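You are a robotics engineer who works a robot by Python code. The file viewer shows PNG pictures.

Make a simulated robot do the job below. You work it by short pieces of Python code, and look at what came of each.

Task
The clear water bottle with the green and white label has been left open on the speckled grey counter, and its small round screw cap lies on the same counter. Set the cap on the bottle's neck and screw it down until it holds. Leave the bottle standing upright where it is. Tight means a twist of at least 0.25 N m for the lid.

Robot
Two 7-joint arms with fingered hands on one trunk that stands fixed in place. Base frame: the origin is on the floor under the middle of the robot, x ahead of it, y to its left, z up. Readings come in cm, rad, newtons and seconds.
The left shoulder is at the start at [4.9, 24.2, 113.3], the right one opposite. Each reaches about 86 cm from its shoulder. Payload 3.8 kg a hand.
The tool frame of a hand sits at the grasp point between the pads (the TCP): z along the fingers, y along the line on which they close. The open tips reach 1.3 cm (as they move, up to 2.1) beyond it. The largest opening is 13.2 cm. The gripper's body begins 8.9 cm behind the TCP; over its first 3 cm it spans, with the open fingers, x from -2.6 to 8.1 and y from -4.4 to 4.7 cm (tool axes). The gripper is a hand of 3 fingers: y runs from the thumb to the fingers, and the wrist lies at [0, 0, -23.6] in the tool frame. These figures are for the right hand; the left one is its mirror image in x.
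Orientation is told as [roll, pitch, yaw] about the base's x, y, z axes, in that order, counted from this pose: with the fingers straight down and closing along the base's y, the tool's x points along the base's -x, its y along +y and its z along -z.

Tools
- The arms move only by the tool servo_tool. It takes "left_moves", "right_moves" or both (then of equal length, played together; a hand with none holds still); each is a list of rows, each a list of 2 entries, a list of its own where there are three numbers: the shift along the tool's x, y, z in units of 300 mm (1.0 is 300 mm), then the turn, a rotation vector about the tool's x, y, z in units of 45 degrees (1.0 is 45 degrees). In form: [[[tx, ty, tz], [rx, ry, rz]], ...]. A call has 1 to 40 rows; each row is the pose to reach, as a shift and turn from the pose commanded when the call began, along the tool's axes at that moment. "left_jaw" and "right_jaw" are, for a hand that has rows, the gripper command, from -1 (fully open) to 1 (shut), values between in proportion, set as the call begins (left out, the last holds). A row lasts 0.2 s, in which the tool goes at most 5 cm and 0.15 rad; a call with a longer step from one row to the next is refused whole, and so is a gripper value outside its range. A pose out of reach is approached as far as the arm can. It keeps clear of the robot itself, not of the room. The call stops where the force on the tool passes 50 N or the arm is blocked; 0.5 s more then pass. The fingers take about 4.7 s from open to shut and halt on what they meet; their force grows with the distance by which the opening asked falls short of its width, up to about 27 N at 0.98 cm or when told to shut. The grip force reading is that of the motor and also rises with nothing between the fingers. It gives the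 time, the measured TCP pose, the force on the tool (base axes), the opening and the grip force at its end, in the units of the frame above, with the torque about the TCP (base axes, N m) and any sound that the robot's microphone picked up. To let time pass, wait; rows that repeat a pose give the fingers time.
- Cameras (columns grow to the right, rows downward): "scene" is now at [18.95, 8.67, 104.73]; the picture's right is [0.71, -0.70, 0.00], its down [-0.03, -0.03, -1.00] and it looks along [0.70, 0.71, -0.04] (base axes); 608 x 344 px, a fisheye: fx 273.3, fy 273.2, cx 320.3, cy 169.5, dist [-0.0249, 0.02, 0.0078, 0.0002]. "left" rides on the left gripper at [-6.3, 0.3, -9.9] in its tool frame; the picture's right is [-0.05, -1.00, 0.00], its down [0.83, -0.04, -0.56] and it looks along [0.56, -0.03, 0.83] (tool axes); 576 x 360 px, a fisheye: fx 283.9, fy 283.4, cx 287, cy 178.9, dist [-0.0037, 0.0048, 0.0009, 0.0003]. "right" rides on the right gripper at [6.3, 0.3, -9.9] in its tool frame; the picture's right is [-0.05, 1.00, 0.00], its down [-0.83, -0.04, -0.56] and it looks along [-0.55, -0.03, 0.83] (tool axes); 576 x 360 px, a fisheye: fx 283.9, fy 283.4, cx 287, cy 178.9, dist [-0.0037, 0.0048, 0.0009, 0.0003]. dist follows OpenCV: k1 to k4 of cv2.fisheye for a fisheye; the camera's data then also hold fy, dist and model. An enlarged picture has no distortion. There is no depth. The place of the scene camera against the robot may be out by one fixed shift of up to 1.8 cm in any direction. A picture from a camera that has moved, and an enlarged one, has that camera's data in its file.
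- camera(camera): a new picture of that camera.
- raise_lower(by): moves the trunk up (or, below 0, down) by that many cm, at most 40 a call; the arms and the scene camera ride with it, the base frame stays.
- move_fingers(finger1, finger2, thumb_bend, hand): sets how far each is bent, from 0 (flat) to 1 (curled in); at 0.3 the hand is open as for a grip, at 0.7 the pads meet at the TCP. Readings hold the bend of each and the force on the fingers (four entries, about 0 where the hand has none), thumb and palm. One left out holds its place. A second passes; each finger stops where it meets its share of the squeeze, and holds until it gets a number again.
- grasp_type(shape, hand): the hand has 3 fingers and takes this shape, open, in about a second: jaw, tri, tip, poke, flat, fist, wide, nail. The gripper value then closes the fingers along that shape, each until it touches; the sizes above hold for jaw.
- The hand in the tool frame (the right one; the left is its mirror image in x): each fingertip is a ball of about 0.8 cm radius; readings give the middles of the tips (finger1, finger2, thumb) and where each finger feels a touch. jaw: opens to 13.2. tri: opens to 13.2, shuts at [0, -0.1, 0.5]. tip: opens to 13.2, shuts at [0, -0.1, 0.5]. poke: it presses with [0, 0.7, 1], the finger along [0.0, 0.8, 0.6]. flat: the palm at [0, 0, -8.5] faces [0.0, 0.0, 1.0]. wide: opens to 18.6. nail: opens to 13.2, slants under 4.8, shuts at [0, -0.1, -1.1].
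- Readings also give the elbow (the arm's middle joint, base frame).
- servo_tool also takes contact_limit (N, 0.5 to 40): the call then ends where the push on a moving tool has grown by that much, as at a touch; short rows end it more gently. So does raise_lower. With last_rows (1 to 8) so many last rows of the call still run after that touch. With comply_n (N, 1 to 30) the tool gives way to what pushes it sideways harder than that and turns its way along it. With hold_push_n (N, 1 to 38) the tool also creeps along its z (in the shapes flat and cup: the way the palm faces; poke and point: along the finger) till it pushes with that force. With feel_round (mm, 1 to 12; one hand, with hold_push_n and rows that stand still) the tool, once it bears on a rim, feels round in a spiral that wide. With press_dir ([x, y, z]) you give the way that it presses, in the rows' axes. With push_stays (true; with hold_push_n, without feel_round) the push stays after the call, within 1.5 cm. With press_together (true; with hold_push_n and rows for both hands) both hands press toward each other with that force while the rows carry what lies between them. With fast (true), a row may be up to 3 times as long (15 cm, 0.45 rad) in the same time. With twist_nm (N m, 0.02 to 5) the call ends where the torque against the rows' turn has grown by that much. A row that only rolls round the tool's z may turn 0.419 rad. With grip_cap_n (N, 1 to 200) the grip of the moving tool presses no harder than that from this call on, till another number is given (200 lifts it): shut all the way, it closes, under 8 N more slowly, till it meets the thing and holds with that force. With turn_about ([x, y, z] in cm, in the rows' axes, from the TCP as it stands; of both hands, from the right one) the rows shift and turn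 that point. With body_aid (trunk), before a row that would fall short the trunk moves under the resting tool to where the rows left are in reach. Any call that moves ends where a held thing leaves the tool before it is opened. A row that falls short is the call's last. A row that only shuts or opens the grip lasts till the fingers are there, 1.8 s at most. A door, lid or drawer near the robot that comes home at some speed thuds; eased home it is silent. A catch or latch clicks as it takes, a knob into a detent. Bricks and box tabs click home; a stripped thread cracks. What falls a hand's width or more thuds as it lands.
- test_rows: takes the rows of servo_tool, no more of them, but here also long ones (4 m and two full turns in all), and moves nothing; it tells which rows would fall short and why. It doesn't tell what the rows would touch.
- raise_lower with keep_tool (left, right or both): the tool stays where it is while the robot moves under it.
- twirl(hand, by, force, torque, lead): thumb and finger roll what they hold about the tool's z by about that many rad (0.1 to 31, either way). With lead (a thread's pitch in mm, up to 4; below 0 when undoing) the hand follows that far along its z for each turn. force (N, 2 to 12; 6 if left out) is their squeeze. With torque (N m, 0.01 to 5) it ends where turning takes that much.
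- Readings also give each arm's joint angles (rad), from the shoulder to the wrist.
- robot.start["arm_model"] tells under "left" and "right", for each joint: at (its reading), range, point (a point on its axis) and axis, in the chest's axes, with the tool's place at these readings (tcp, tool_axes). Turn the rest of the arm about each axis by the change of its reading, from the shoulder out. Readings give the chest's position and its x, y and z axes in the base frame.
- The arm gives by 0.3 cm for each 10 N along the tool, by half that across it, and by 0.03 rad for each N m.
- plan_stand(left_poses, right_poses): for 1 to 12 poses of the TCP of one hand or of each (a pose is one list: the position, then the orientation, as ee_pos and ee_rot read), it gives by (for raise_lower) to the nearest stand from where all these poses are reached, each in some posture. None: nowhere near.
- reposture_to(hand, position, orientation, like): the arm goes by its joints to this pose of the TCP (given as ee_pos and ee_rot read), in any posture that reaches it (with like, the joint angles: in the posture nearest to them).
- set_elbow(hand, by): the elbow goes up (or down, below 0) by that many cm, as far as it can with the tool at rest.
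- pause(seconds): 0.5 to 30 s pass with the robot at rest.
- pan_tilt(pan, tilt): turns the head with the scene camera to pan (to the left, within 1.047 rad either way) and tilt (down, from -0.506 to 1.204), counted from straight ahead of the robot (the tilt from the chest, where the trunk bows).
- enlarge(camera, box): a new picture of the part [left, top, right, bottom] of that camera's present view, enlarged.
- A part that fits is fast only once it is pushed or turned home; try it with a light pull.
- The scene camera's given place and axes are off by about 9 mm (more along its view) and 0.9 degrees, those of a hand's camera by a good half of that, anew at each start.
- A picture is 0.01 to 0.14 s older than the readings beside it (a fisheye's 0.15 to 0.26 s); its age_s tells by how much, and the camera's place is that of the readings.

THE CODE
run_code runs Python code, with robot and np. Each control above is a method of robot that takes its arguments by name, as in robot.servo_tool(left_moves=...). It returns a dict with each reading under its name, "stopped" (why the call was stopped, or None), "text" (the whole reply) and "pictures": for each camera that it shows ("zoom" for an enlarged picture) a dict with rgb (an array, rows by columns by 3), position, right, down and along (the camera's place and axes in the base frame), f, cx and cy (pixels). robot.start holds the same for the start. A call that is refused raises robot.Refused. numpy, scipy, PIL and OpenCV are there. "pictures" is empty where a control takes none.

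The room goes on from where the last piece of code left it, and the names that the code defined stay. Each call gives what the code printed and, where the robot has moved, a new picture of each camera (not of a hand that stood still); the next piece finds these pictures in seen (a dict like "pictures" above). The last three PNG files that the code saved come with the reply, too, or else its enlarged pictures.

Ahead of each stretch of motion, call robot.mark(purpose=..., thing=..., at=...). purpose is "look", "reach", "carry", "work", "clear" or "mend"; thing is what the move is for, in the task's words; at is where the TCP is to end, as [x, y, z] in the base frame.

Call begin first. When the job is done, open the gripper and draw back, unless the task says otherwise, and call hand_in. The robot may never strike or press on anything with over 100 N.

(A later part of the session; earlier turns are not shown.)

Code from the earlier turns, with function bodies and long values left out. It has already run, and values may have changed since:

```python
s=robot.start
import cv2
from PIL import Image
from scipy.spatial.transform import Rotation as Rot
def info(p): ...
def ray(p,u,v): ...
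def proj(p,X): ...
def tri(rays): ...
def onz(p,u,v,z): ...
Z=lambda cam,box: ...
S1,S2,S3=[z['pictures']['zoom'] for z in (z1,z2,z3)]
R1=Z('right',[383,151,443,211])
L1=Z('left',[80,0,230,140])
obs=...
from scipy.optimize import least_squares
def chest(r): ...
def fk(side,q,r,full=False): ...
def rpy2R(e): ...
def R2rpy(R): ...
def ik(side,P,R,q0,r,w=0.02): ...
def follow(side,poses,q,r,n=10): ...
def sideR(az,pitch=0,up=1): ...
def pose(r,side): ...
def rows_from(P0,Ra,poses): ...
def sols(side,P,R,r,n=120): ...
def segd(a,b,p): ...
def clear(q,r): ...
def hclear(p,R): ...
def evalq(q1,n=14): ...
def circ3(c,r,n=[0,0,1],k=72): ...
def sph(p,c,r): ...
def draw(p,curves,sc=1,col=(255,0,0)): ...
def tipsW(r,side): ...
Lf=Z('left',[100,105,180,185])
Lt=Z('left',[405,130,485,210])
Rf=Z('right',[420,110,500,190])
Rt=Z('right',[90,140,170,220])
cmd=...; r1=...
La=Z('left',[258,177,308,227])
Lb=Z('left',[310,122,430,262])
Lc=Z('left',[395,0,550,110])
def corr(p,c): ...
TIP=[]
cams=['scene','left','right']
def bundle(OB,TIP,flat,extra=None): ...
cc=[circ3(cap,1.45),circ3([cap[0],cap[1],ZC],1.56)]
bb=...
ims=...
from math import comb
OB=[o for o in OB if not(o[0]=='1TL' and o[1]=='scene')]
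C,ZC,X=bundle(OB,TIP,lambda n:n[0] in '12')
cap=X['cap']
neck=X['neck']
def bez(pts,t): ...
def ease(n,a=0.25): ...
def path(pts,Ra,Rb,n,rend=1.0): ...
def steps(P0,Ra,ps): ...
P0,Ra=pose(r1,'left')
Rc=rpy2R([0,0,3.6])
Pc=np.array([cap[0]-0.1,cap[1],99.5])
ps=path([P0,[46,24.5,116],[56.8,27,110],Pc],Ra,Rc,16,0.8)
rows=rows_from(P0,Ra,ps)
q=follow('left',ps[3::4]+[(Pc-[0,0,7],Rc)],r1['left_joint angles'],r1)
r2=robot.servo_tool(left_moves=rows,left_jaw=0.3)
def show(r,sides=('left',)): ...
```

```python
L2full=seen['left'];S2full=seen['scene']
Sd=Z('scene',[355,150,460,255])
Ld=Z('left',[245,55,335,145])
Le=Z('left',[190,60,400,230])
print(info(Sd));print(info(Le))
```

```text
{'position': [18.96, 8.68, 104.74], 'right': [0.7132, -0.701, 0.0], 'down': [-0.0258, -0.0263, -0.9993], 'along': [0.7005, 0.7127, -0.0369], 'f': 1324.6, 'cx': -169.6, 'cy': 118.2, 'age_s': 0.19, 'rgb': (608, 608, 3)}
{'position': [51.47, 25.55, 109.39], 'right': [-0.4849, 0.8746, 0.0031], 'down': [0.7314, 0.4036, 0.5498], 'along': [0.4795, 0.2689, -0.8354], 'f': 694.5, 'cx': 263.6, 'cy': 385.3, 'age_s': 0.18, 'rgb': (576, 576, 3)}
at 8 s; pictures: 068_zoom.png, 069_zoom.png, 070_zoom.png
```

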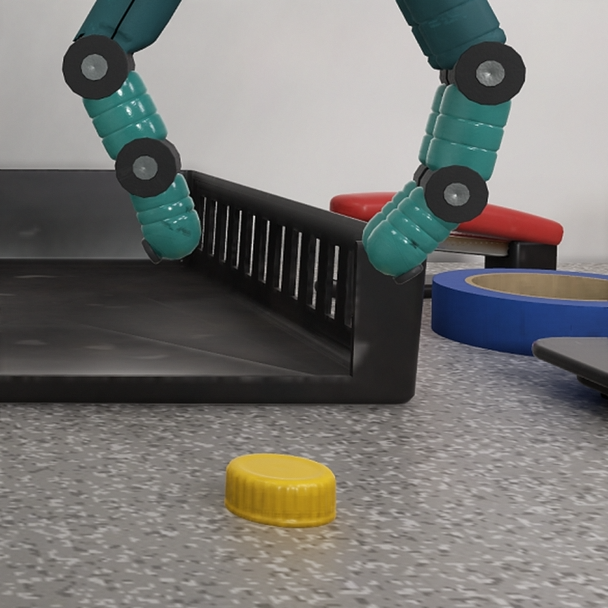

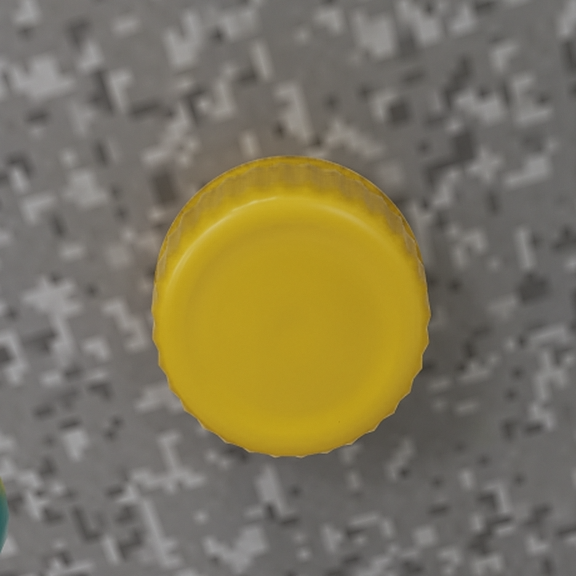

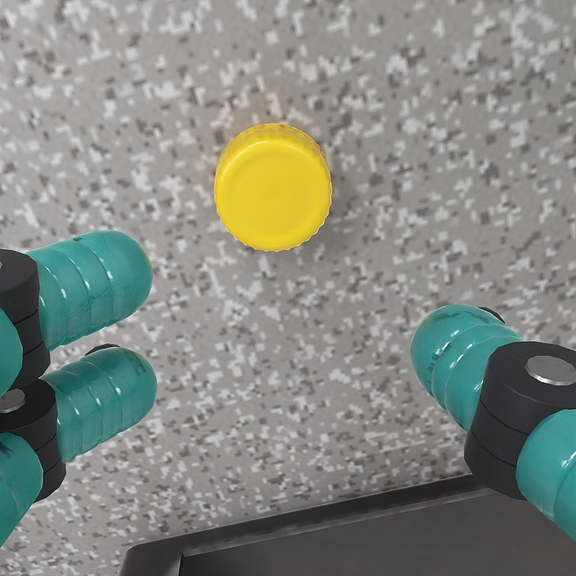

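```python
T=tipsW(r2,'left')
TIP+=[('scene',Sd,T[2],np.array([174,236]),2.5),('scene',Sd,T[0],np.array([391,248]),2.5),
      ('left',Le,T[0],np.array([108,273]),3),('left',Le,T[1],np.array([119,385]),3),('left',Le,T[2],np.array([452,346]),3)]
OB+=[('cap','scene',Sd,280,466,2),('cap','left',Ld,291,328,3)]
C,ZC,X=bundle(OB,TIP,lambda n:n[0] in '12')
for n,c,p,u,v,sg in OB:
    e=proj(corr(p,C[c]),X[n])-[u,v]
    if np.abs(e).max()>2*sg: print(n,c,np.round(e,1))
cap=X['cap'];neck=X['neck']
cc=[circ3(cap-[0,0,.15],1.55),circ3([cap[0],cap[1],ZC],1.58)]+[sph(corr(Sd,C['scene']),t,0.8) for t in T]
c2=cc[:2]+[sph(corr(Le,C['left']),t,0.8) for t in T]
Image.fromarray(np.hstack([draw(corr(Sd,C['scene']),cc)[:576,:576],draw(corr(Le,C['left']),c2)])).save('ov.png')
P,R=pose(r2,'left');print('cap in tool',R.T@(cap-P))
```

```text
rms 1.53 max 13.4 zc 90.86 0.11
scene [-1.128  0.805  1.381  0.003  0.017 -0.004] [0.25  0.303 0.159 0.008 0.005 0.002]
left [-0.238  0.135 -0.294 -0.01  -0.007  0.007] [0.048 0.043 0.097 0.002 0.002 0.003]
right [-0.112 -0.007  0.524 -0.001 -0.007  0.004] [0.095 0.098 0.126 0.002 0.002 0.002]
cap [56.68 28.39 92.17] [0.05 0.04 0.09]
neck [ 46.05  39.12 112.2 ] [0.12 0.09 0.08]
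2TL scene [26.8 -1.1]
2BL scene [-4.8  0.3]
1TL left [1.6 4.1]
1BR scene [ 4.1 -0.2]
1TL left [1.2 3.7]
cap left [-7.2 -5.2]
cap in tool [-0.20179308  0.10597298  7.23595681]
at 8 s; pictures: ov.png
```

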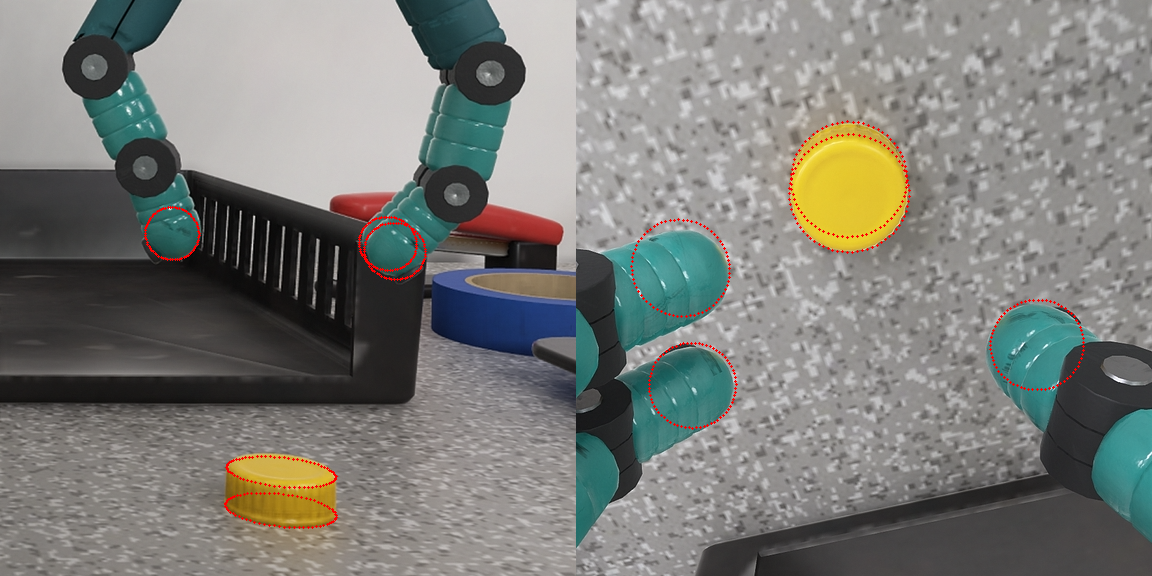

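```python
OB=[o for o in OB if not(o[0]=='2TL' and o[1]=='scene')]
def move(side,ps,r,**kw):
    P0,Ra=pose(r,side)
    return robot.servo_tool(**{side+'_moves':rows_from(P0,Ra,ps)},**kw)
P0,Ra=pose(r2,'left')
G=cap-0.11*Rc[:,1]
zs=[99.1,98.6,98.1,97.6,97.1,96.6,96.1,95.6,95.1,94.6,94.1,93.65,93.25,92.95,92.72,92.58,92.48,92.4,92.32,92.24,92.16,92.08,92.0]
ps=[]
for i,z in enumerate(zs):
    u=min(1,(i+1)/9); xy=P0[:2]+(G[:2]-P0[:2])*u
    ps.append((np.r_[xy,z],Rot.from_rotvec(Rot.from_matrix(Rc@Ra.T).as_rotvec()*u).as_matrix()@Ra))
robot.mark(purpose='reach',thing='small round screw cap',at=[round(G[0],1),round(G[1],1),92.2])
r3=move('left',ps,r2,contact_limit=2.5)
show(r3)
Sg=Z('scene',[372,200,442,265]); Lg=Z('left',[200,100,390,240])
```

```text
stopped: stopped in row 22 (left hand): the force on the tool changed by as much as was asked; the commanded pose now lies on the row's line, as far along as the tool got
time_s: 13.1
left_ee_pos: [56.65, 28.48, 92.47]
left_ee_rot: [0.003, 0.004, -2.677]
left_wrist_force: [-0.8, -0.6, 1.2]
left_moment: [-0.01, 0.0, -0.01]
left_opening: 4.64
left_finger_force: 0.0
left_shape: jaw
left_bend: [0.56, 0.56, 0.56]
left_finger forces: [0.3, 0.1, 0.2, 0.0, 0.0, 0.0]
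left_fingertips: [[-1.21, 3.05, 0.48], [1.21, 3.05, 0.54], [-0.04, -3.18, 0.39]]
left_touch: [[-1.42, 3.05, 1.38], -, -]
left_joint angles: [2.061, 1.159, -1.892, 1.442, -1.185, 1.241, 2.621]
left_elbow: [31.18, 42.01, 124.72]
left joints allow a turn about the tool's z of: [5.585, -0.349]
trunk travel left (down, up): [-43.6, 4.6]
chest position: [1.73, 0.05, 113.94]
chest axes: [[0.9505, 0.0, -0.3107], [0.0, 1.0, 0.0], [0.3107, 0.0, 0.9505]]
head pan, tilt: [0.794, 0.037]
stopped in row 22 (left hand): the force on the tool changed by as much as was asked; the commanded pose now lies on the row's line, as far along as the tool got
at 13 s; pictures: scene, left, 072_zoom.png, 073_zoom.png
```

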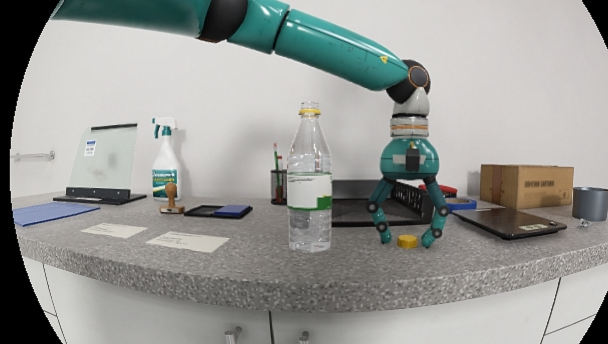

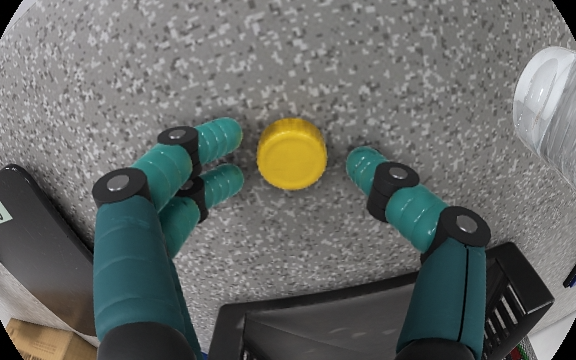

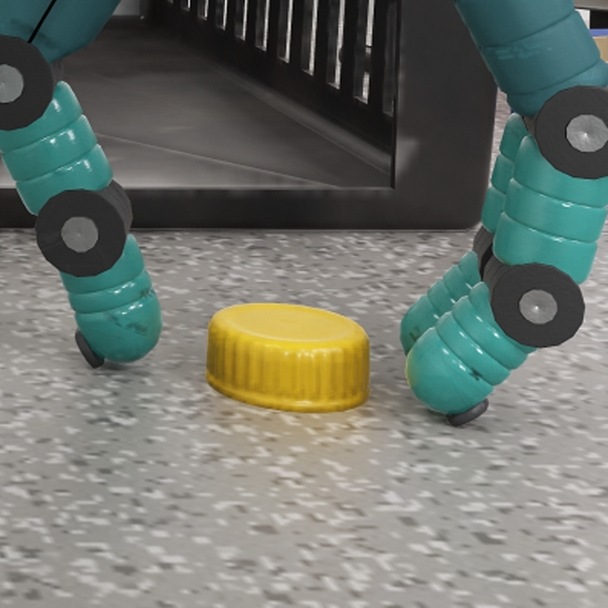

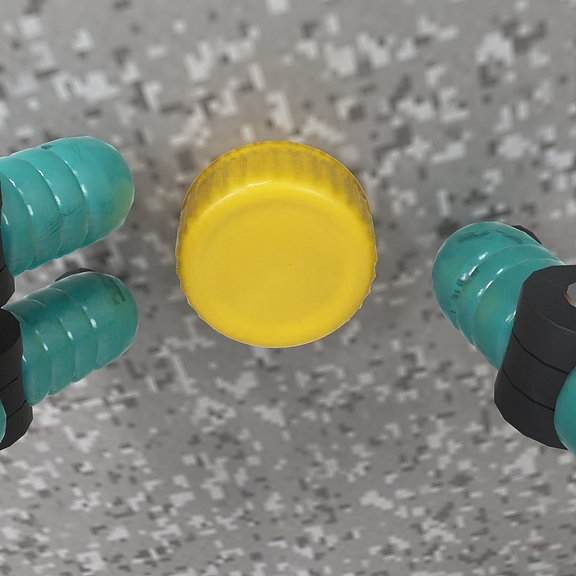

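```python
L3full=seen['left']
robot.mark(purpose='reach',thing='small round screw cap',at=r3['left_ee_pos'])
r4=robot.servo_tool(left_moves=[[[0,0,0],[0,0,0]]],left_jaw=1,grip_cap_n=10)
show(r4)
Sh=Z('scene',[372,200,442,265]); Lh=Z('left',[200,100,390,240])
```

```text
stopped: None
time_s: 14.8
left_ee_pos: [56.65, 28.47, 92.47]
left_ee_rot: [0.002, 0.004, -2.677]
left_wrist_force: [-0.1, 0.1, 0.0]
left_mean force: [0.01, 0.27, 1.05]
left_moment: [0.04, 0.01, -0.04]
left_opening: 2.49
left_finger_force: 10.0
left_shape: jaw
left_bend: [0.63, 0.63, 0.63]
left_finger forces: [5.2, 4.3, 0.1, 0.0, 9.7, 0.0]
left_fingertips: [[-1.13, 2.16, 0.53], [1.2, 1.95, 0.54], [-0.06, -2.11, 0.37]]
left_touch: [[-0.93, 1.57, 0.44], [0.82, 1.48, 0.35], [-0.02, -1.39, 0.5]]
left_joint angles: [2.061, 1.157, -1.892, 1.442, -1.185, 1.241, 2.621]
left_elbow: [31.12, 41.76, 124.45]
left joints allow a turn about the tool's z of: [5.585, -0.349]
trunk travel left (down, up): [-43.6, 4.6]
chest position: [1.74, 0.05, 113.95]
chest axes: [[0.9505, 0.0, -0.3106], [0.0, 1.0, 0.0], [0.3106, 0.0, 0.9505]]
head pan, tilt: [0.794, 0.037]
at 15 s; pictures: scene, left, 076_zoom.png, 077_zoom.png
```

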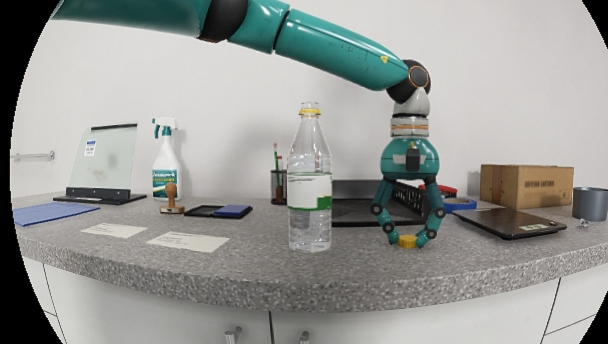

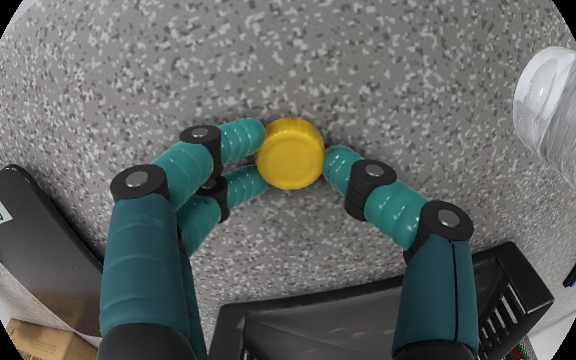

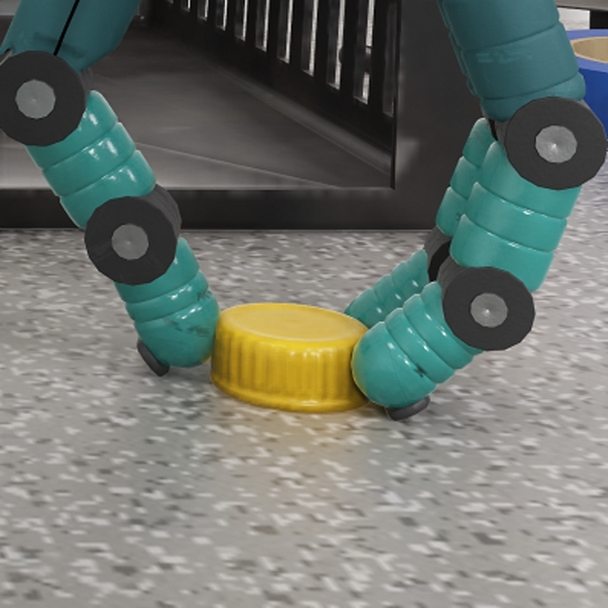

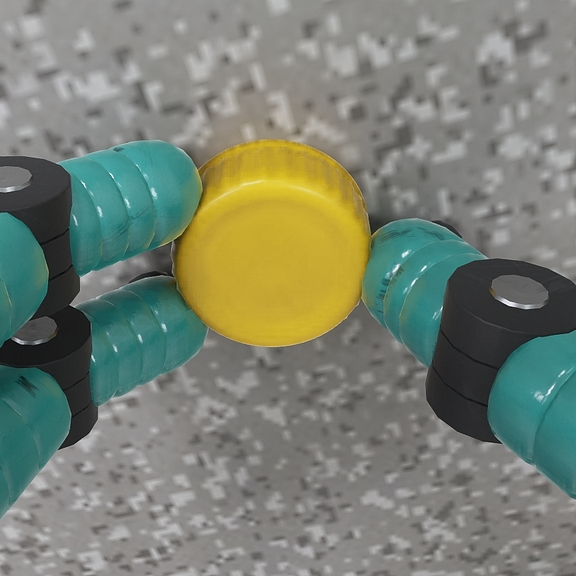

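```python
L4full=seen['left']
T=tipsW(r3,'left')
TIP+=[('scene',Sg,T[2],np.array([120,322]),3.5),('scene',Sg,T[0],np.array([450,373]),3.5)]
OB+=[('cap','scene',Sg,288,323,2.5),('cap','left',Lg,276,265,3)]
ex=lambda C,zc,X: np.array([(zc-91.05)/0.05])
C,ZC,X=bundle(OB,TIP,lambda n:n[0] in '12',ex); neck=X['neck'];BTOP=neck.copy()
P0,Ra=pose(r4,'left'); print('cap(before grip) in tool',Ra.T@(X['cap']-P0))
capT=np.array([-0.1,0.16,1.42])
Rn=rpy2R([0,0,3.92]); Pn=neck+[0,0,2.0]-Rn@capT
ps=path([P0,P0+[0,0,17],[56.5,28.6,119],[49.5,35.7,119],Pn],Ra,Rn,18,0.9)
HP=np.array([[0,2.2,.5],[0,-2.2,.5],[0,5.,-4.5],[0,-5.,-4.5],[-7.5,0,-10],[0,0,-10],[0,0,-17],[0,0,-23.6]]);HR=np.array([1,1,2.5,2.,2.5,4.5,4.5,4.5])
print(steps(P0,Ra,ps))
for a in ps: print(np.round(a[0],1),round(hclear(*a)[0],1))
rows=rows_from(P0,Ra,ps)
print(robot.test_rows(left_moves=rows)['text'])
q=follow('left',ps[2::3],r4['left_joint angles'],r4)
```

```text
rms 0.88 max 2.9 zc 91.03 0.05
scene [-0.961  0.642  1.456  0.002  0.014 -0.003] [0.236 0.299 0.144 0.008 0.005 0.002]
left [-0.211  0.139 -0.341 -0.011 -0.009  0.009] [0.043 0.042 0.09  0.001 0.002 0.002]
right [-0.094 -0.017  0.533 -0.001 -0.007  0.006] [0.095 0.099 0.127 0.002 0.002 0.002]
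cap [56.63 28.36 92.31] [0.05 0.04 0.05]
neck [ 46.06  39.06 112.28] [0.12 0.08 0.08]
cap(before grip) in tool [-0.06563658  0.09356956  0.1647661 ]
(np.float64(2.63), 0.026)
[56.6 28.5 92.8] 4.9
[56.6 28.5 93.6] 4.9
[56.6 28.5 95.1] 4.9
[56.6 28.5 97.1] 4.8
[56.6 28.5 99.8] 4.7
[ 56.5  28.6 102.4] 4.7
[ 56.4  28.7 105. ] 5.2
[ 56.1  29.  107.6] 5.6
[ 55.7  29.4 110.2] 5.4
[ 55.1  30.1 112.7] 5.5
[ 54.1  31.1 114.9] 5.8
[ 52.6  32.5 116.5] 5.3
[ 50.9  34.3 117.3] 3.8
[ 49.1  36.1 117.3] 2.3
[ 47.7  37.6 116.8] 1.4
[ 46.7  38.5 116.3] 1.1
[ 46.2  39.1 115.9] 1.0
[ 46.   39.2 115.7] 0.9
every row is in reach
left fingertips at the last pose, as now bent (base frame): [[46.7, 36.9, 115.2], [48.3, 38.8, 115.1], [44.7, 40.7, 115.2]]
[56.6 28.5 95.1] [ 2.11  1.17 -1.88  1.43 -1.17  1.29  2.64] 0.0 elbow [ 30.8  42.  125.6] wrist [ 56.5  28.5 118.7]
[ 56.5  28.6 102.4] [ 2.22  1.19 -1.86  1.38 -1.11  1.45  2.68] 0.0 elbow [ 29.7  41.7 128.4] wrist [ 56.4  28.6 126. ]
[ 55.7  29.4 110.2] [ 2.34  1.2  -1.84  1.29 -1.07  1.61  2.71] 0.0 elbow [ 28.4  41.3 131.1] wrist [ 55.7  29.4 133.8]
[ 52.6  32.5 116.5] [ 2.46  1.28 -1.84  1.28 -1.06  1.76  2.74] 0.0 elbow [ 25.5  42.9 133. ] wrist [ 52.6  32.5 140.1]
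[ 47.7  37.6 116.8] [ 2.53  1.49 -1.85  1.45 -1.09  1.81  2.79] 0.0 elbow [ 20.7  47.3 132.1] wrist [ 47.7  37.6 140.5]
[ 46.   39.2 115.7] [ 2.53  1.56 -1.86  1.52 -1.11  1.81  2.78] 0.0 elbow [ 18.9  48.9 131.1] wrist [ 46.   39.3 139.3]
at 15 s; pictures: scene
```

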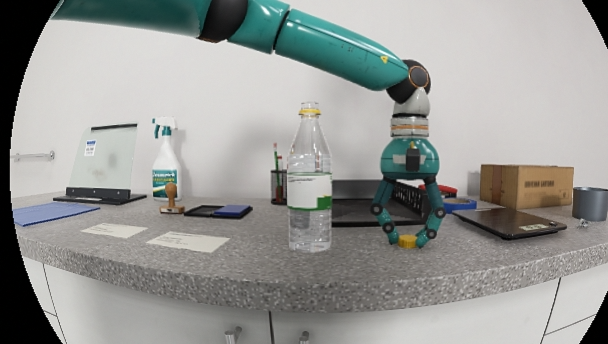

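```python
Rn=rpy2R([0,0,4.0]); Pn=neck+[0,0,2.0]-Rn@capT
ps=path([P0,P0+[0,0,17],[56.5,28.6,119],[49.5,35.7,119],Pn],Ra,Rn,18,0.9)
rows=rows_from(P0,Ra,ps)
t=robot.test_rows(left_moves=rows)['text']; print(t); assert 'every row' in t
robot.mark(purpose='carry',thing='small round screw cap',at=np.round(Pn,1).tolist())
r5=robot.servo_tool(left_moves=rows)
show(r5)
Si=Z('scene',[275,58,345,128]); Li=Z('left',[225,75,355,205])
```

```text
every row is in reach
left fingertips at the last pose, as now bent (base frame): [[46.9, 37.0, 115.2], [48.3, 38.9, 115.1], [44.5, 40.6, 115.2]]
stopped: None
time_s: 18.8
left_ee_pos: [46.02, 39.16, 115.64]
left_ee_rot: [0.001, 0.0, -2.285]
left_wrist_force: [0.7, 0.3, 0.3]
left_moment: [0.04, 0.01, 0.02]
left_opening: 2.37
left_finger_force: 9.8
left_shape: jaw
left_bend: [0.62, 0.65, 0.63]
left_finger forces: [6.8, 3.8, 0.1, 0.0, 8.5, 0.0]
left_fingertips: [[-1.13, 2.16, 0.53], [1.22, 1.67, 0.45], [-0.06, -2.11, 0.37]]
left_touch: [[-0.89, 1.73, 0.48], [0.71, 1.4, 0.54], [-0.09, -1.34, 0.31]]
left_joint angles: [2.515, 1.564, -1.847, 1.52, -1.117, 1.808, 2.861]
left_elbow: [18.6, 48.74, 130.91]
left joints allow a turn about the tool's z of: [5.934, -0.175]
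trunk travel left (down, up): [-43.6, 4.6]
chest position: [1.77, 0.06, 113.98]
chest axes: [[0.9511, 0.0, -0.3089], [0.0, 1.0, 0.0], [0.3089, 0.0, 0.9511]]
head pan, tilt: [0.794, 0.037]
at 19 s; pictures: scene, left, 083_zoom.png, 084_zoom.png
```

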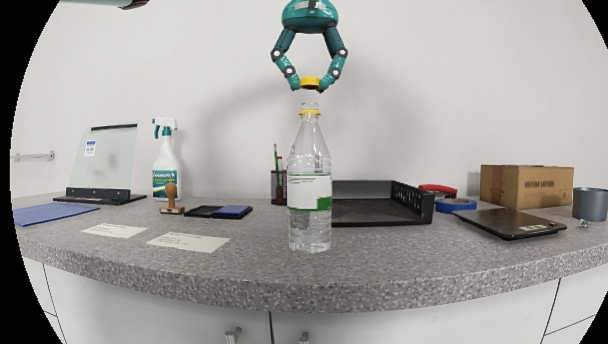

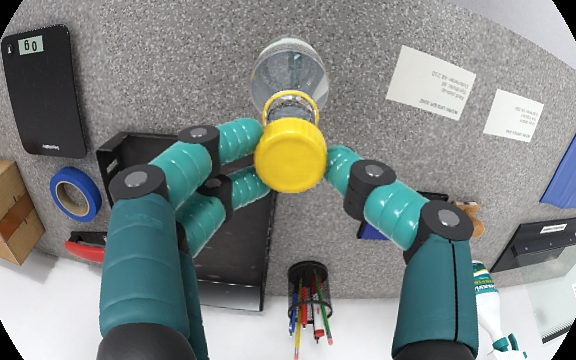

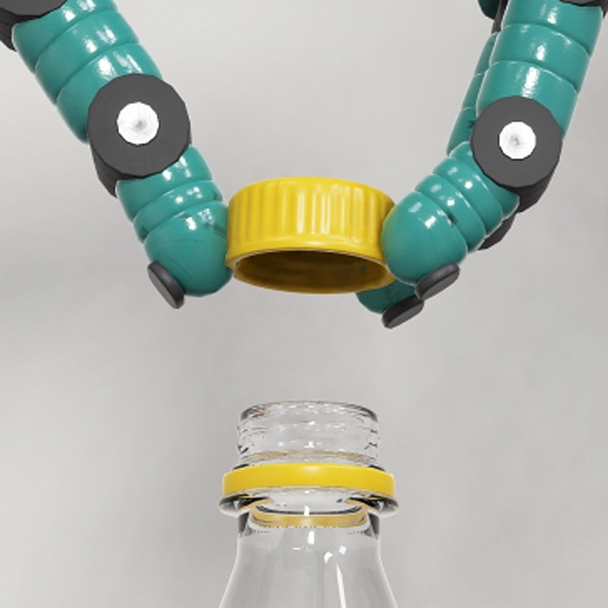

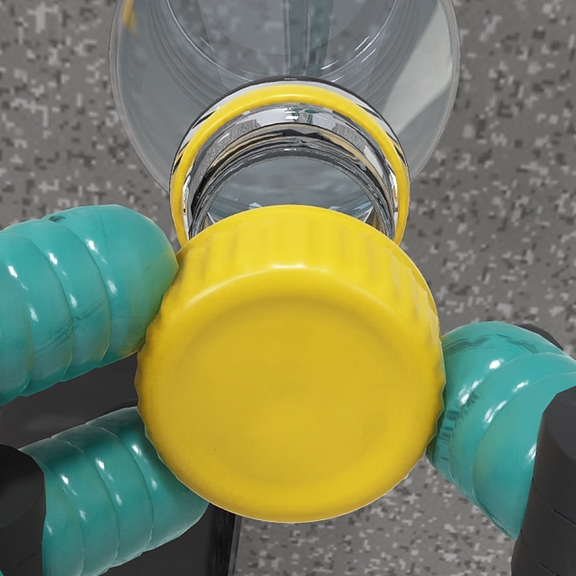

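```python
L5full=seen['left']
zz=robot.enlarge(camera='scene',box=[282,66,338,122]); Sj=zz['pictures']['zoom']; print(zz['text'])
print(info(Sj))
def up(p,box,sc):
    l,t,r_,b=box; return cv2.resize(p['rgb'][t:b,l:r_],None,fx=sc,fy=sc,interpolation=cv2.INTER_CUBIC)
Image.fromarray(up(Sj,(130,90,500,330),3)).save('a.png')
def ymask(p):
    h=cv2.cvtColor(np.ascontiguousarray(p['rgb']),cv2.COLOR_RGB2HSV)
    return ((h[...,0]>15)&(h[...,0]<35)&(h[...,1]>110)).astype(np.uint8)
Lj=Z('left',[200,100,390,240])
Image.fromarray(np.hstack([Lh['rgb'],Lj['rgb']])).save('b.png')
```

```text
8.30 times; it has an f, cx and cy of its own
{'position': [18.96, 8.67, 104.86], 'right': [0.7132, -0.701, 0.0], 'down': [-0.0257, -0.0262, -0.9993], 'along': [0.7005, 0.7127, -0.0367], 'f': 2268.1, 'cx': 395.6, 'cy': 959.8, 'age_s': 0.209, 'rgb': (608, 608, 3)}
at 19 s; pictures: a.png, b.png
```

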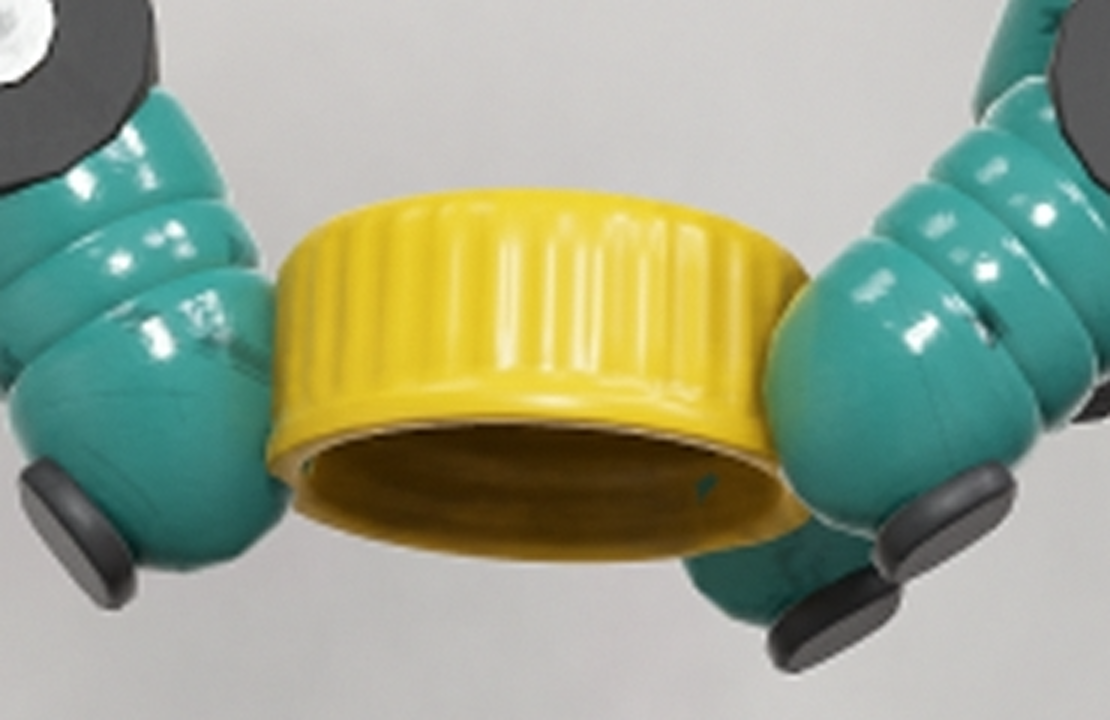

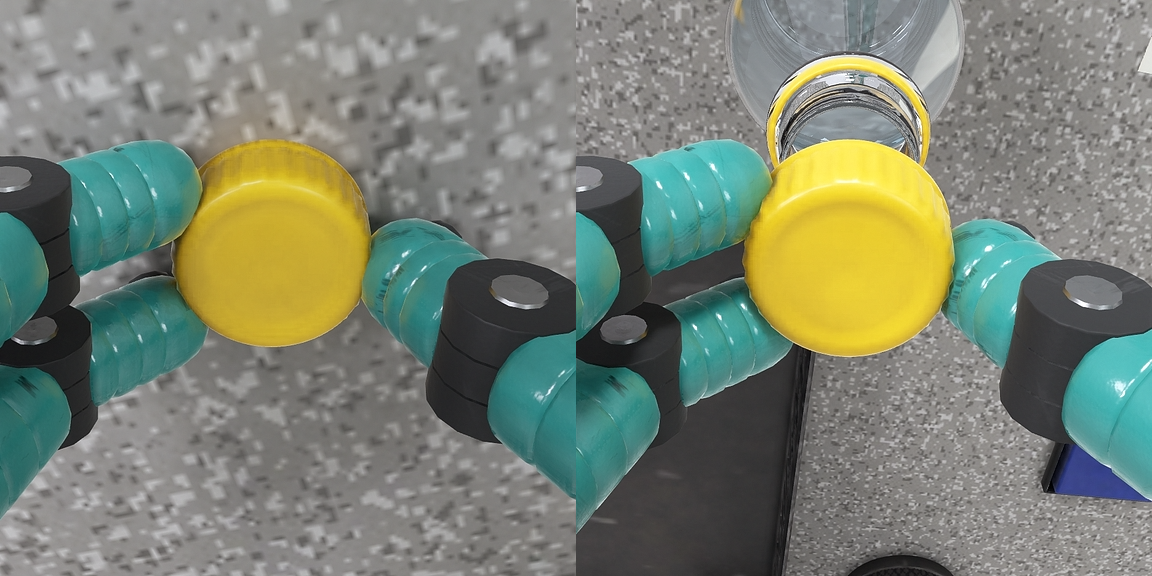

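```python
from scipy.spatial import ConvexHull
from scipy import ndimage as ndi
def projN(p,Xs):
    d=np.asarray(Xs)-p['position']; z=d@p['along']
    return np.c_[p['cx']+p['f']*(d@p['right'])/z,p['cy']+p['f']*(d@p['down'])/z]
def cap_edge(p,seed,thr=110):
    rgb=p['rgb'].astype(float)
    h=cv2.cvtColor(np.ascontiguousarray(p['rgb']),cv2.COLOR_RGB2HSV)
    m=((h[...,0]>12)&(h[...,0]<35)&(h[...,1]>thr)).astype(np.uint8)
    m=ndi.binary_fill_holes(cv2.morphologyEx(m,cv2.MORPH_CLOSE,np.ones((3,3),np.uint8))).astype(np.uint8) if seed[2] else m
    teal=((h[...,0]>45)&(h[...,0]<100)&(h[...,1]>70)).astype(np.uint8)
    teal=cv2.dilate(cv2.morphologyEx(teal,cv2.MORPH_OPEN,np.ones((3,3),np.uint8)),np.ones((15,15),np.uint8))
    lab,n=ndi.label(m); m=(lab==lab[seed[1],seed[0]]).astype(np.uint8)
    c=max(cv2.findContours(m,cv2.RETR_EXTERNAL,cv2.CHAIN_APPROX_NONE)[0],key=len)[:,0]
    return c[teal[c[:,1],c[:,0]]==0].astype(float)
TT=np.linspace(0,2*np.pi,90,endpoint=False)
def rings(c,tilt,prof):
    R=Rot.from_rotvec([tilt[0],tilt[1],0]).as_matrix()
    return np.vstack([np.c_[r*np.cos(TT),r*np.sin(TT),np.full(90,h)] for r,h in prof])@R.T+c
def sil(p,pts3,e):
    H=ConvexHull(projN(p,pts3)).equations
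    return (e@H[:,:2].T+H[:,2]).max(1)+0.5
def prof(a): return [(a[0],0),(a[0],0.12),(a[1],a[2]-0.2),(a[1]-0.06,a[2]-0.06),(a[1]-0.2,a[2])]
V0=[(corr(Lg,C['left']),cap_edge(Lg,(276,265,1))),(corr(Ld,C['left']),cap_edge(Ld,(290,320,1))),(corr(Sg,C['scene']),cap_edge(Sg,(288,350,1)))]
o=least_squares(lambda x:np.concatenate([sil(p,rings(x[3*i+3:3*i+6],[0,0],prof(x[:3])),e) for i,(p,e) in enumerate(V0)]+[(x[3*i+3:3*i+6]-[56.63,28.36,91.03])/0.005 for i in range(3)]),[1.58,1.55,1.3]+[56.63,28.36,91.03]*3)
print(np.round(o.x,3),np.sqrt(np.mean(o.fun[:-9]**2))); SH=o.x[:3]
eS=cap_edge(Sj,(310,190,1))
eL=cap_edge(Li,(290,400,0)); eL=eL[eL[:,1]>262]
eL=np.vstack([eL]+[[[215,224],[250,209],[290,204.5],[330,209.5],[370,226]]]*12)
rimS=np.array([[300,441],[400,423],[520,416],[640,426],[740,448]])/3+[130,90]
def fitcap(views,x0,rim=None):
    def f(x):
        r=[sil(p,rings(x[:3]+(x[5:8] if i==0 else 0),x[3:5],prof(SH)),e) for i,(p,e) in enumerate(views)]
        if rim is not None: r.append(4*(sil(views[0][0],rings(x[:3]+x[5:8],x[3:5],[(SH[0],0)]),rim)-0.5))
        return np.concatenate(r+[x[5:8]/0.01])
    o=least_squares(f,np.r_[x0,0,0,0,0,0],loss='soft_l1'); print('cap fit',np.round(o.x,3),np.sqrt(np.mean(o.fun[:-3]**2)).round(2)); return o.x
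pS,pL=corr(Sj,C['scene']),corr(Li,C['left'])
x=fitcap([(pS,eS),(pL,eL)],[46.06,39.06,114.7],rimS)
P,R=pose(r5,'left'); print('in tool',R.T@(x[:3]-P),'tilt tool',R.T@np.r_[x[3:5],0])
Image.fromarray(np.hstack([draw(pS,[rings(x[:3]+x[5:8],x[3:5],prof(SH)[::2]),circ3(neck,1.25)]),np.pad(draw(pL,[rings(x[:3],x[3:5],prof(SH)[::2]),circ3(neck,1.25)]),((0,32),(0,0),(0,0)))])).save('ov.png')
```

```text
[ 1.557  1.519  1.304 56.698 28.341 91.071 56.655 28.384 91.021 56.616
 28.364 91.012] 0.6588853796607912
cap fit [ 4.59130e+01  3.91130e+01  1.14771e+02  3.30000e-02  1.20000e-02
  9.40000e-02 -2.00000e-01  6.80000e-02] 0.61
in tool [-0.10573153 -0.05059122  0.86918036] tilt tool [3.06093195e-02 1.69344296e-02 1.69344352e-05]
at 19 s; pictures: ov.png
```

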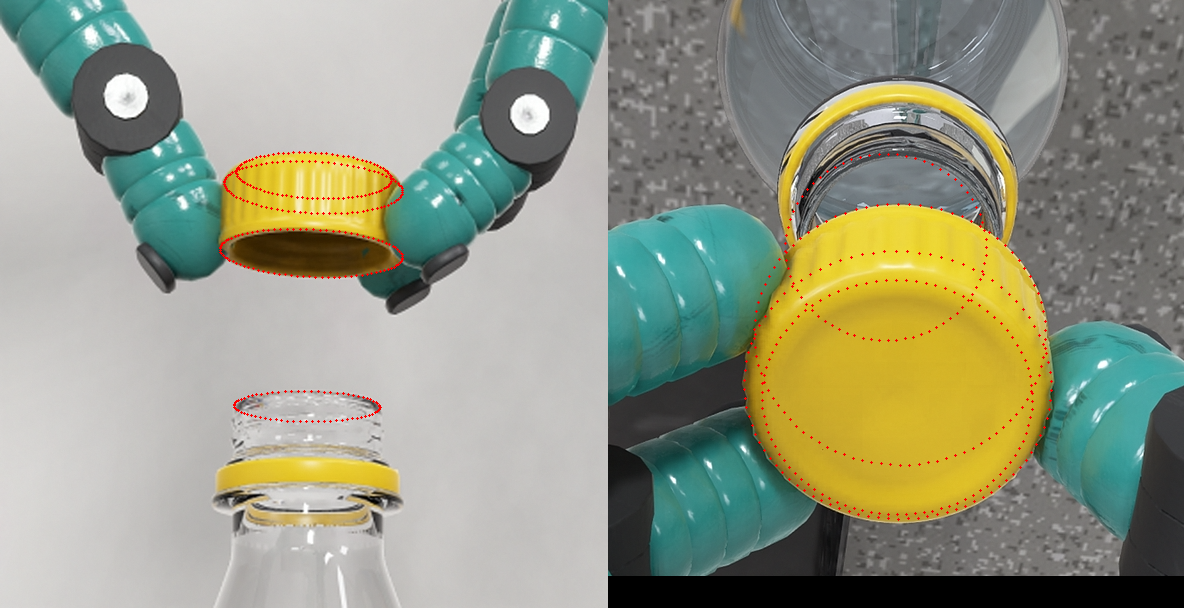

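```python
for r,p in ((s,L1),(r1,La),(r2,Ld),(r3,Lg),(r4,Lh),(r5,Li),(r5,Lj)):
    P,R=pose(r,'left'); print(np.round(R.T@(np.array(p['position'])-P),3),np.round(R.T@p['along'],4),np.round(R.T@p['right'],4))
rc=robot.camera(camera='left'); print(rc['text'])
def ring_edge(p,seed,sel):
    e=cap_edge(p,seed); return e[sel(e)]
def hull_only(e,tol=1.5):
    H=ConvexHull(e).equations; return e[(e@H[:,:2].T+H[:,2]).max(1)>-tol]
eRS=hull_only(cap_edge(Sj,(310,472,0))); eRS=eRS[eRS[:,1]<488]
eRL=cap_edge(Li,(290,94,0)); eRL=hull_only(eRL[eRL[:,1]<203]); eRL=eRL[eRL[:,1]<198]
eRb=hull_only(cap_edge(Lb,(330,430,0))); eRb=eRb[(eRb[:,1]+0.3*(eRb[:,0]-340))<460]
eR3=hull_only(cap_edge(S3,(306,296,0))); eR3=eR3[eR3[:,1]<314]
VR=[(corr(Sj,C['scene']),eRS),(corr(Li,C['left']),eRL),(corr(Lb,C['left']),eRb),(corr(S3,C['scene']),eR3)]
rp=lambda r:[(r,-0.35),(r,-0.03),(r-0.05,0)]
for rr in (1.52,1.55,1.58):
  for p,e in VR:
    o=least_squares(lambda x:sil(p,rings(x,[0,0],rp(rr)),e),[46.06,39.06,111.1],loss='soft_l1'); print(rr,len(e),np.round(o.x,2),np.sqrt(np.mean(o.fun**2)).round(2))
```

```text
[-6.25   0.5   -9.848] [ 0.555  -0.0309  0.8313] [-0.0526 -0.9986 -0.0021]
[-6.238  0.333 -9.99 ] [ 0.5537 -0.0281  0.8323] [-0.0524 -0.9987  0.0011]
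[-6.233  0.342 -9.953] [ 0.5538 -0.0299  0.8322] [-5.260e-02 -9.986e-01 -8.000e-04]
[-6.231  0.355 -9.924] [ 0.5546 -0.0279  0.8316] [-5.070e-02 -9.987e-01  4.000e-04]
[-6.226  0.358 -9.924] [ 0.5546 -0.0278  0.8316] [-5.050e-02 -9.988e-01  3.000e-04]
[-6.056  0.138 -9.92 ] [ 0.5524 -0.0294  0.8331] [-0.0509 -0.9987 -0.0015]
[-6.056  0.138 -9.92 ] [ 0.5524 -0.0294  0.8331] [-0.0509 -0.9987 -0.0015]
taken
1.52 205 [ 45.65  38.6  111.04] 0.44
1.52 970 [ 43.73  36.19 122.14] 33.79
1.52 142 [ 45.57  38.8  111.54] 0.48
1.52 204 [ 45.63  38.58 111.03] 0.56
1.55 205 [ 46.17  39.16 111.18] 0.44
1.55 970 [ 43.76  36.23 122.06] 33.79
1.55 142 [ 45.98  39.   111.17] 0.48
1.55 204 [ 46.15  39.13 111.16] 0.55
1.58 205 [ 46.69  39.72 111.31] 0.44
1.58 970 [ 43.79  36.27 121.97] 33.79
1.58 142 [ 46.39  39.2  110.81] 0.48
1.58 204 [ 46.67  39.69 111.3 ] 0.55
at 19 s; pictures: none, as the robot has not moved
```

```python
def ringL(p,vmax):
    m=ymask(p); m[vmax:]=0; m=cv2.morphologyEx(m,cv2.MORPH_OPEN,np.ones((3,3),np.uint8))
    lab,n=ndi.label(m); k=1+np.argmax(ndi.sum(m,lab,range(1,n+1))); m=(lab==k).astype(np.uint8)
    c=max(cv2.findContours(m,cv2.RETR_EXTERNAL,cv2.CHAIN_APPROX_NONE)[0],key=len)[:,0].astype(float)
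    c=hull_only(c); return c[c[:,1]<vmax-5]
def fitrel(pS,eS,eRS,rimS,pL,eL,eRL,c0):
    def f(x):
        cS,cL,t,d,rr=x[:3],x[3:6],x[6:8],x[8:11],x[11]
        r=[sil(pS,rings(cS,t,prof(SH)),eS),sil(pL,rings(cL,t,prof(SH)),eL),sil(pS,rings(cS+d,[0,0],rp(rr)),eRS),sil(pL,rings(cL+d,[0,0],rp(rr)),eRL)]
        if rimS is not None: r.append(4*(sil(pS,rings(cS,t,[(SH[0],0)]),rimS)-0.5))
        return np.concatenate(r)
    o=least_squares(f,np.r_[c0,c0,0,0,0,0,111.15-c0[2],1.55],loss='soft_l1'); x=o.x
    print('cS',x[:3].round(2),'cL',x[3:6].round(2),'tilt',x[6:8].round(3),'ringtop-capbottom',x[8:11].round(3),'r',x[11].round(3),'rms',np.sqrt(np.mean(o.fun**2)).round(2)); return x
eRL=ringL(Li,200)
xr=fitrel(pS,eS,eRS,rimS,pL,eL,eRL,[46,39,114.8])
P,R=pose(r5,'left'); 
capT=R.T@(xr[3:6]-np.array(Li['position']))+[-6.27,0.33,-9.92]; print('cap bottom in tool',capT.round(2))
nk=np.array([0,0,1.15])
Image.fromarray(np.hstack([draw(pS,[rings(xr[:3]+xr[8:11],[0,0],rp(xr[11])[:2]),circ3(xr[:3]+xr[8:11]+nk,1.25)]),np.pad(draw(pL,[rings(xr[3:6]+xr[8:11],[0,0],rp(xr[11])[:2]),circ3(xr[3:6]+xr[8:11]+nk,1.25)]),((0,32),(0,0),(0,0)))])).save('ov.png')
```

```text
cS [ 46.33  39.27 114.98] cL [ 45.91  39.1  114.78] tilt [0.024 0.017] ringtop-capbottom [ 0.032  0.071 -3.766] r 1.592 rms 0.83
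cap bottom in tool [-0.33  0.14  0.86]
at 19 s; pictures: ov.png
```

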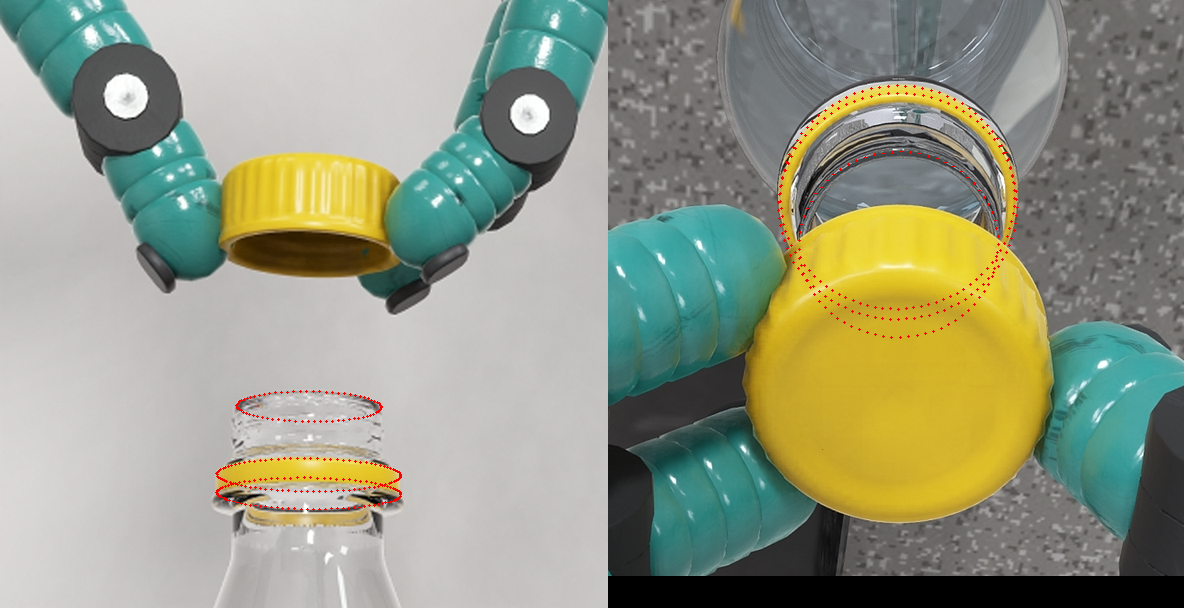

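```python
def about(P,R,cT,shift,rv):
    c=P+R@cT+shift; R2=Rot.from_rotvec(rv).as_matrix()@R; return (c-R2@cT,R2)
P,R=pose(r5,'left')
ps=[about(P,R,capT,np.array([0.04,0.08,-2.25])*u,-np.array([0.028,0.015,0])*u) for u in ease(5)]
robot.mark(purpose='carry',thing='small round screw cap',at=np.round(ps[-1][0],1).tolist())
r6=move('left',ps,r5); show(r6)
Sk=Z('scene',[282,80,338,136]); Lk=Z('left',[225,75,355,205])
```

```text
stopped: None
time_s: 20.2
left_ee_pos: [46.07, 39.39, 113.37]
left_ee_rot: [0.029, -0.013, -2.285]
left_wrist_force: [-0.1, 0.0, -0.2]
left_moment: [-0.01, -0.01, -0.02]
left_opening: 2.37
left_finger_force: 10.5
left_shape: jaw
left_bend: [0.62, 0.65, 0.63]
left_finger forces: [6.8, 3.8, 0.1, 0.0, 8.4, 0.1]
left_fingertips: [[-1.13, 2.16, 0.53], [1.22, 1.67, 0.45], [-0.06, -2.11, 0.37]]
left_touch: [[-0.9, 1.69, 0.55], [0.71, 1.38, 0.51], [-0.25, -1.33, 0.39]]
left_joint angles: [2.473, 1.606, -1.848, 1.576, -1.119, 1.738, 2.864]
left_elbow: [18.53, 49.51, 129.79]
left joints allow a turn about the tool's z of: [5.934, -0.175]
trunk travel left (down, up): [-43.6, 4.6]
chest position: [1.77, 0.06, 113.99]
chest axes: [[0.9511, 0.0, -0.3089], [0.0, 1.0, 0.0], [0.3089, 0.0, 0.9511]]
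head pan, tilt: [0.794, 0.037]
at 20 s; pictures: scene, left, 090_zoom.png, 091_zoom.png
```

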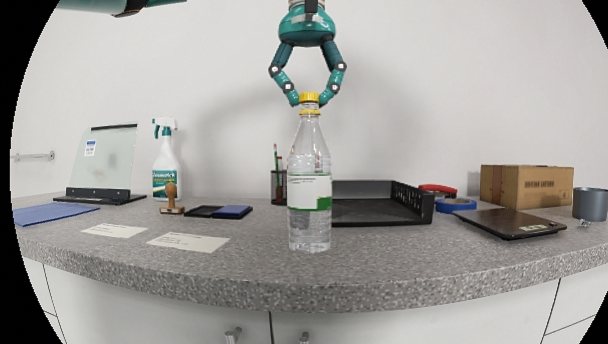

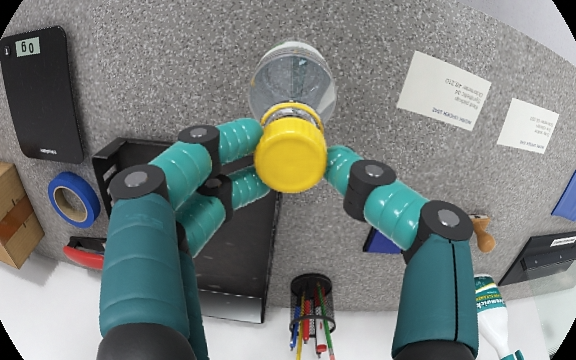

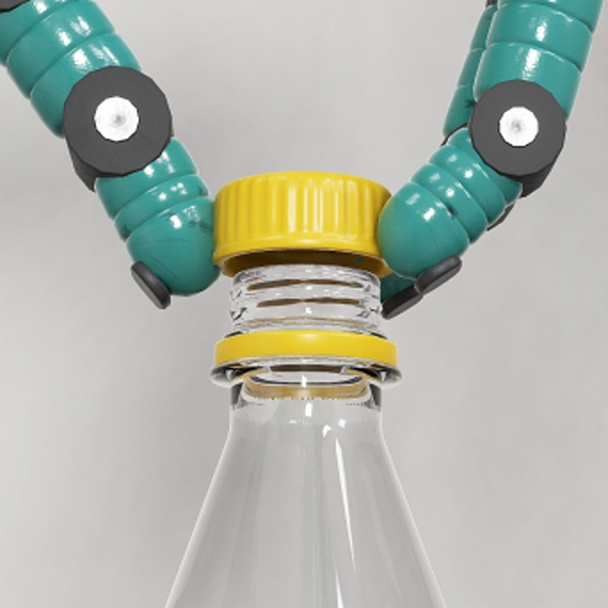

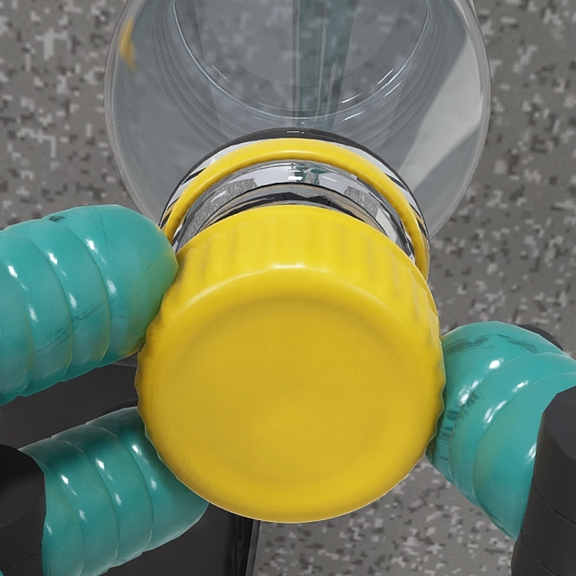

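```python
pS,pL=corr(Sk,C['scene']),corr(Lk,C['left'])
eS=hull_only(cap_edge(Sk,(300,205,1))); eS=eS[eS[:,1]<215]
eRS=hull_only(cap_edge(Sk,(306,344,0))); eRS=eRS[eRS[:,1]<360]
rimS=np.array([[240,251.5],[270,248.5],[300,247.5],[335,250],[365,254.5]])
xr=fitrel(pS,eS,eRS,rimS,pL,eL,ringL(Lk,200),[46,39,112.5])
print('bottle axis',(xr[:3]+xr[8:11]).round(2),(xr[3:6]+xr[8:11]).round(2))
B=np.array([46.02,39.14,100.3]); Rg=sideR(np.radians(74),0.18); Pg=B-Rg[:,2]*0.35
P0,Ra=pose(r6,'right')
psR=path([P0,[34,7,117],Pg-Rg[:,2]*24+[0,0,1],Pg-Rg[:,2]*14,Pg],Ra,Rg,24,0.74)
print(steps(P0,Ra,psR))
rowsR=rows_from(P0,Ra,psR); print(robot.test_rows(right_moves=rowsR)['text'])
q=follow('right',psR[1::2],r6['right_joint angles'],r6,4)
for a in psR[12:]: print(np.round(a[1].T@(B-a[0]),1))
```

```text
cS [ 45.91  38.94 112.44] cL [ 45.96  39.07 112.47] tilt [0.001 0.003] ringtop-capbottom [-0.057 -0.113 -1.339] r 1.539 rms 0.6
bottle axis [ 45.86  38.82 111.1 ] [ 45.9   38.96 111.13]
(np.float64(2.76), 0.164)
every row is in reach
right fingertips at the last pose, as now bent (base frame): [[53.1, 37.4, 101.5], [53.0, 37.0, 99.2], [38.7, 41.2, 100.4]]
[ 30.5   4.3 127. ] [ 2.57  0.66 -1.13  1.46  2.32 -1.89  0.07] 0.0 elbow [ 29.5 -23.8 138.5] wrist [ 31.1   3.5 150.7]
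[ 31.4   5.2 124.6] [ 2.49  0.71 -1.14  1.53  2.33 -1.76  0.17] 0.0 elbow [ 31.  -25.6 136.7] wrist [ 33.4   2.  147.9]
[ 33.    7.  120.7] [ 2.36  0.78 -1.15  1.64  2.33 -1.53  0.32] 0.0 elbow [ 32.9 -28.5 133.5] wrist [ 36.7  -0.3 142.8]
[ 34.9   9.7 116.3] [ 2.21  0.83 -1.19  1.76  2.28 -1.22  0.48] 0.0 elbow [ 34.5 -31.3 129.4] wrist [ 39.3  -2.5 136. ]
[ 36.7  13.1 112.3] [ 2.08  0.86 -1.25  1.87  2.19 -0.88  0.67] 0.0 elbow [ 35.5 -32.9 125.6] wrist [ 40.5  -3.6 128.7]
[ 38.6  16.9 108.8] [ 2.02  0.83 -1.38  1.94  2.02 -0.48  0.94] 0.0 elbow [ 36.3 -32.6 123.2] wrist [ 40.3  -3.1 121.3]
[ 40.4  21.3 105.9] [ 2.31  0.68 -1.9   1.95  2.12  0.21  1.17] 0.0 elbow [ 35.3 -26.3 129.6] wrist [ 38.8  -0.7 114.4]
[ 42.1  26.  103.7] [ 2.31  0.45 -2.01  1.89  2.5   0.62  1.08] 0.0 elbow [ 35.9 -19.2 127.9] wrist [ 36.4   3.6 108.5]
[ 43.7  31.  102.1] [ 2.26  0.29 -1.98  1.69  2.54  0.61  1.1 ] 0.0 elbow [ 36.1 -14.7 124.9] wrist [ 37.3   8.7 106.3]
[ 44.9  35.3 101.1] [ 2.22  0.17 -1.95  1.48  2.52  0.53  1.14] 0.0 elbow [ 35.6 -11.4 122.4] wrist [ 38.5  13.  105.3]
[ 45.7  37.9 100.5] [ 2.18  0.1  -1.93  1.34  2.49  0.47  1.16] 0.0 elbow [ 35.1  -9.4 120.6] wrist [ 39.3  15.6 104.8]
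[ 45.9  38.8 100.4] [ 2.17  0.07 -1.92  1.29  2.48  0.44  1.17] 0.0 elbow [ 34.8  -8.8 120. ] wrist [ 39.5  16.5 104.6]
[ 0.6  7.2 21.1]
[ 0.4  4.5 19. ]
[-0.1  2.3 16.7]
[-0.6  0.6 14.1]
[-0.5  0.1 11.4]
[-0.2  0.   8.6]
[-0.1  0.   6.1]
[-0.  0.  4.]
[-0.   0.   2.4]
[-0.   0.   1.3]
[-0.   0.   0.6]
[0.  0.  0.4]
at 20 s; pictures: scene
```

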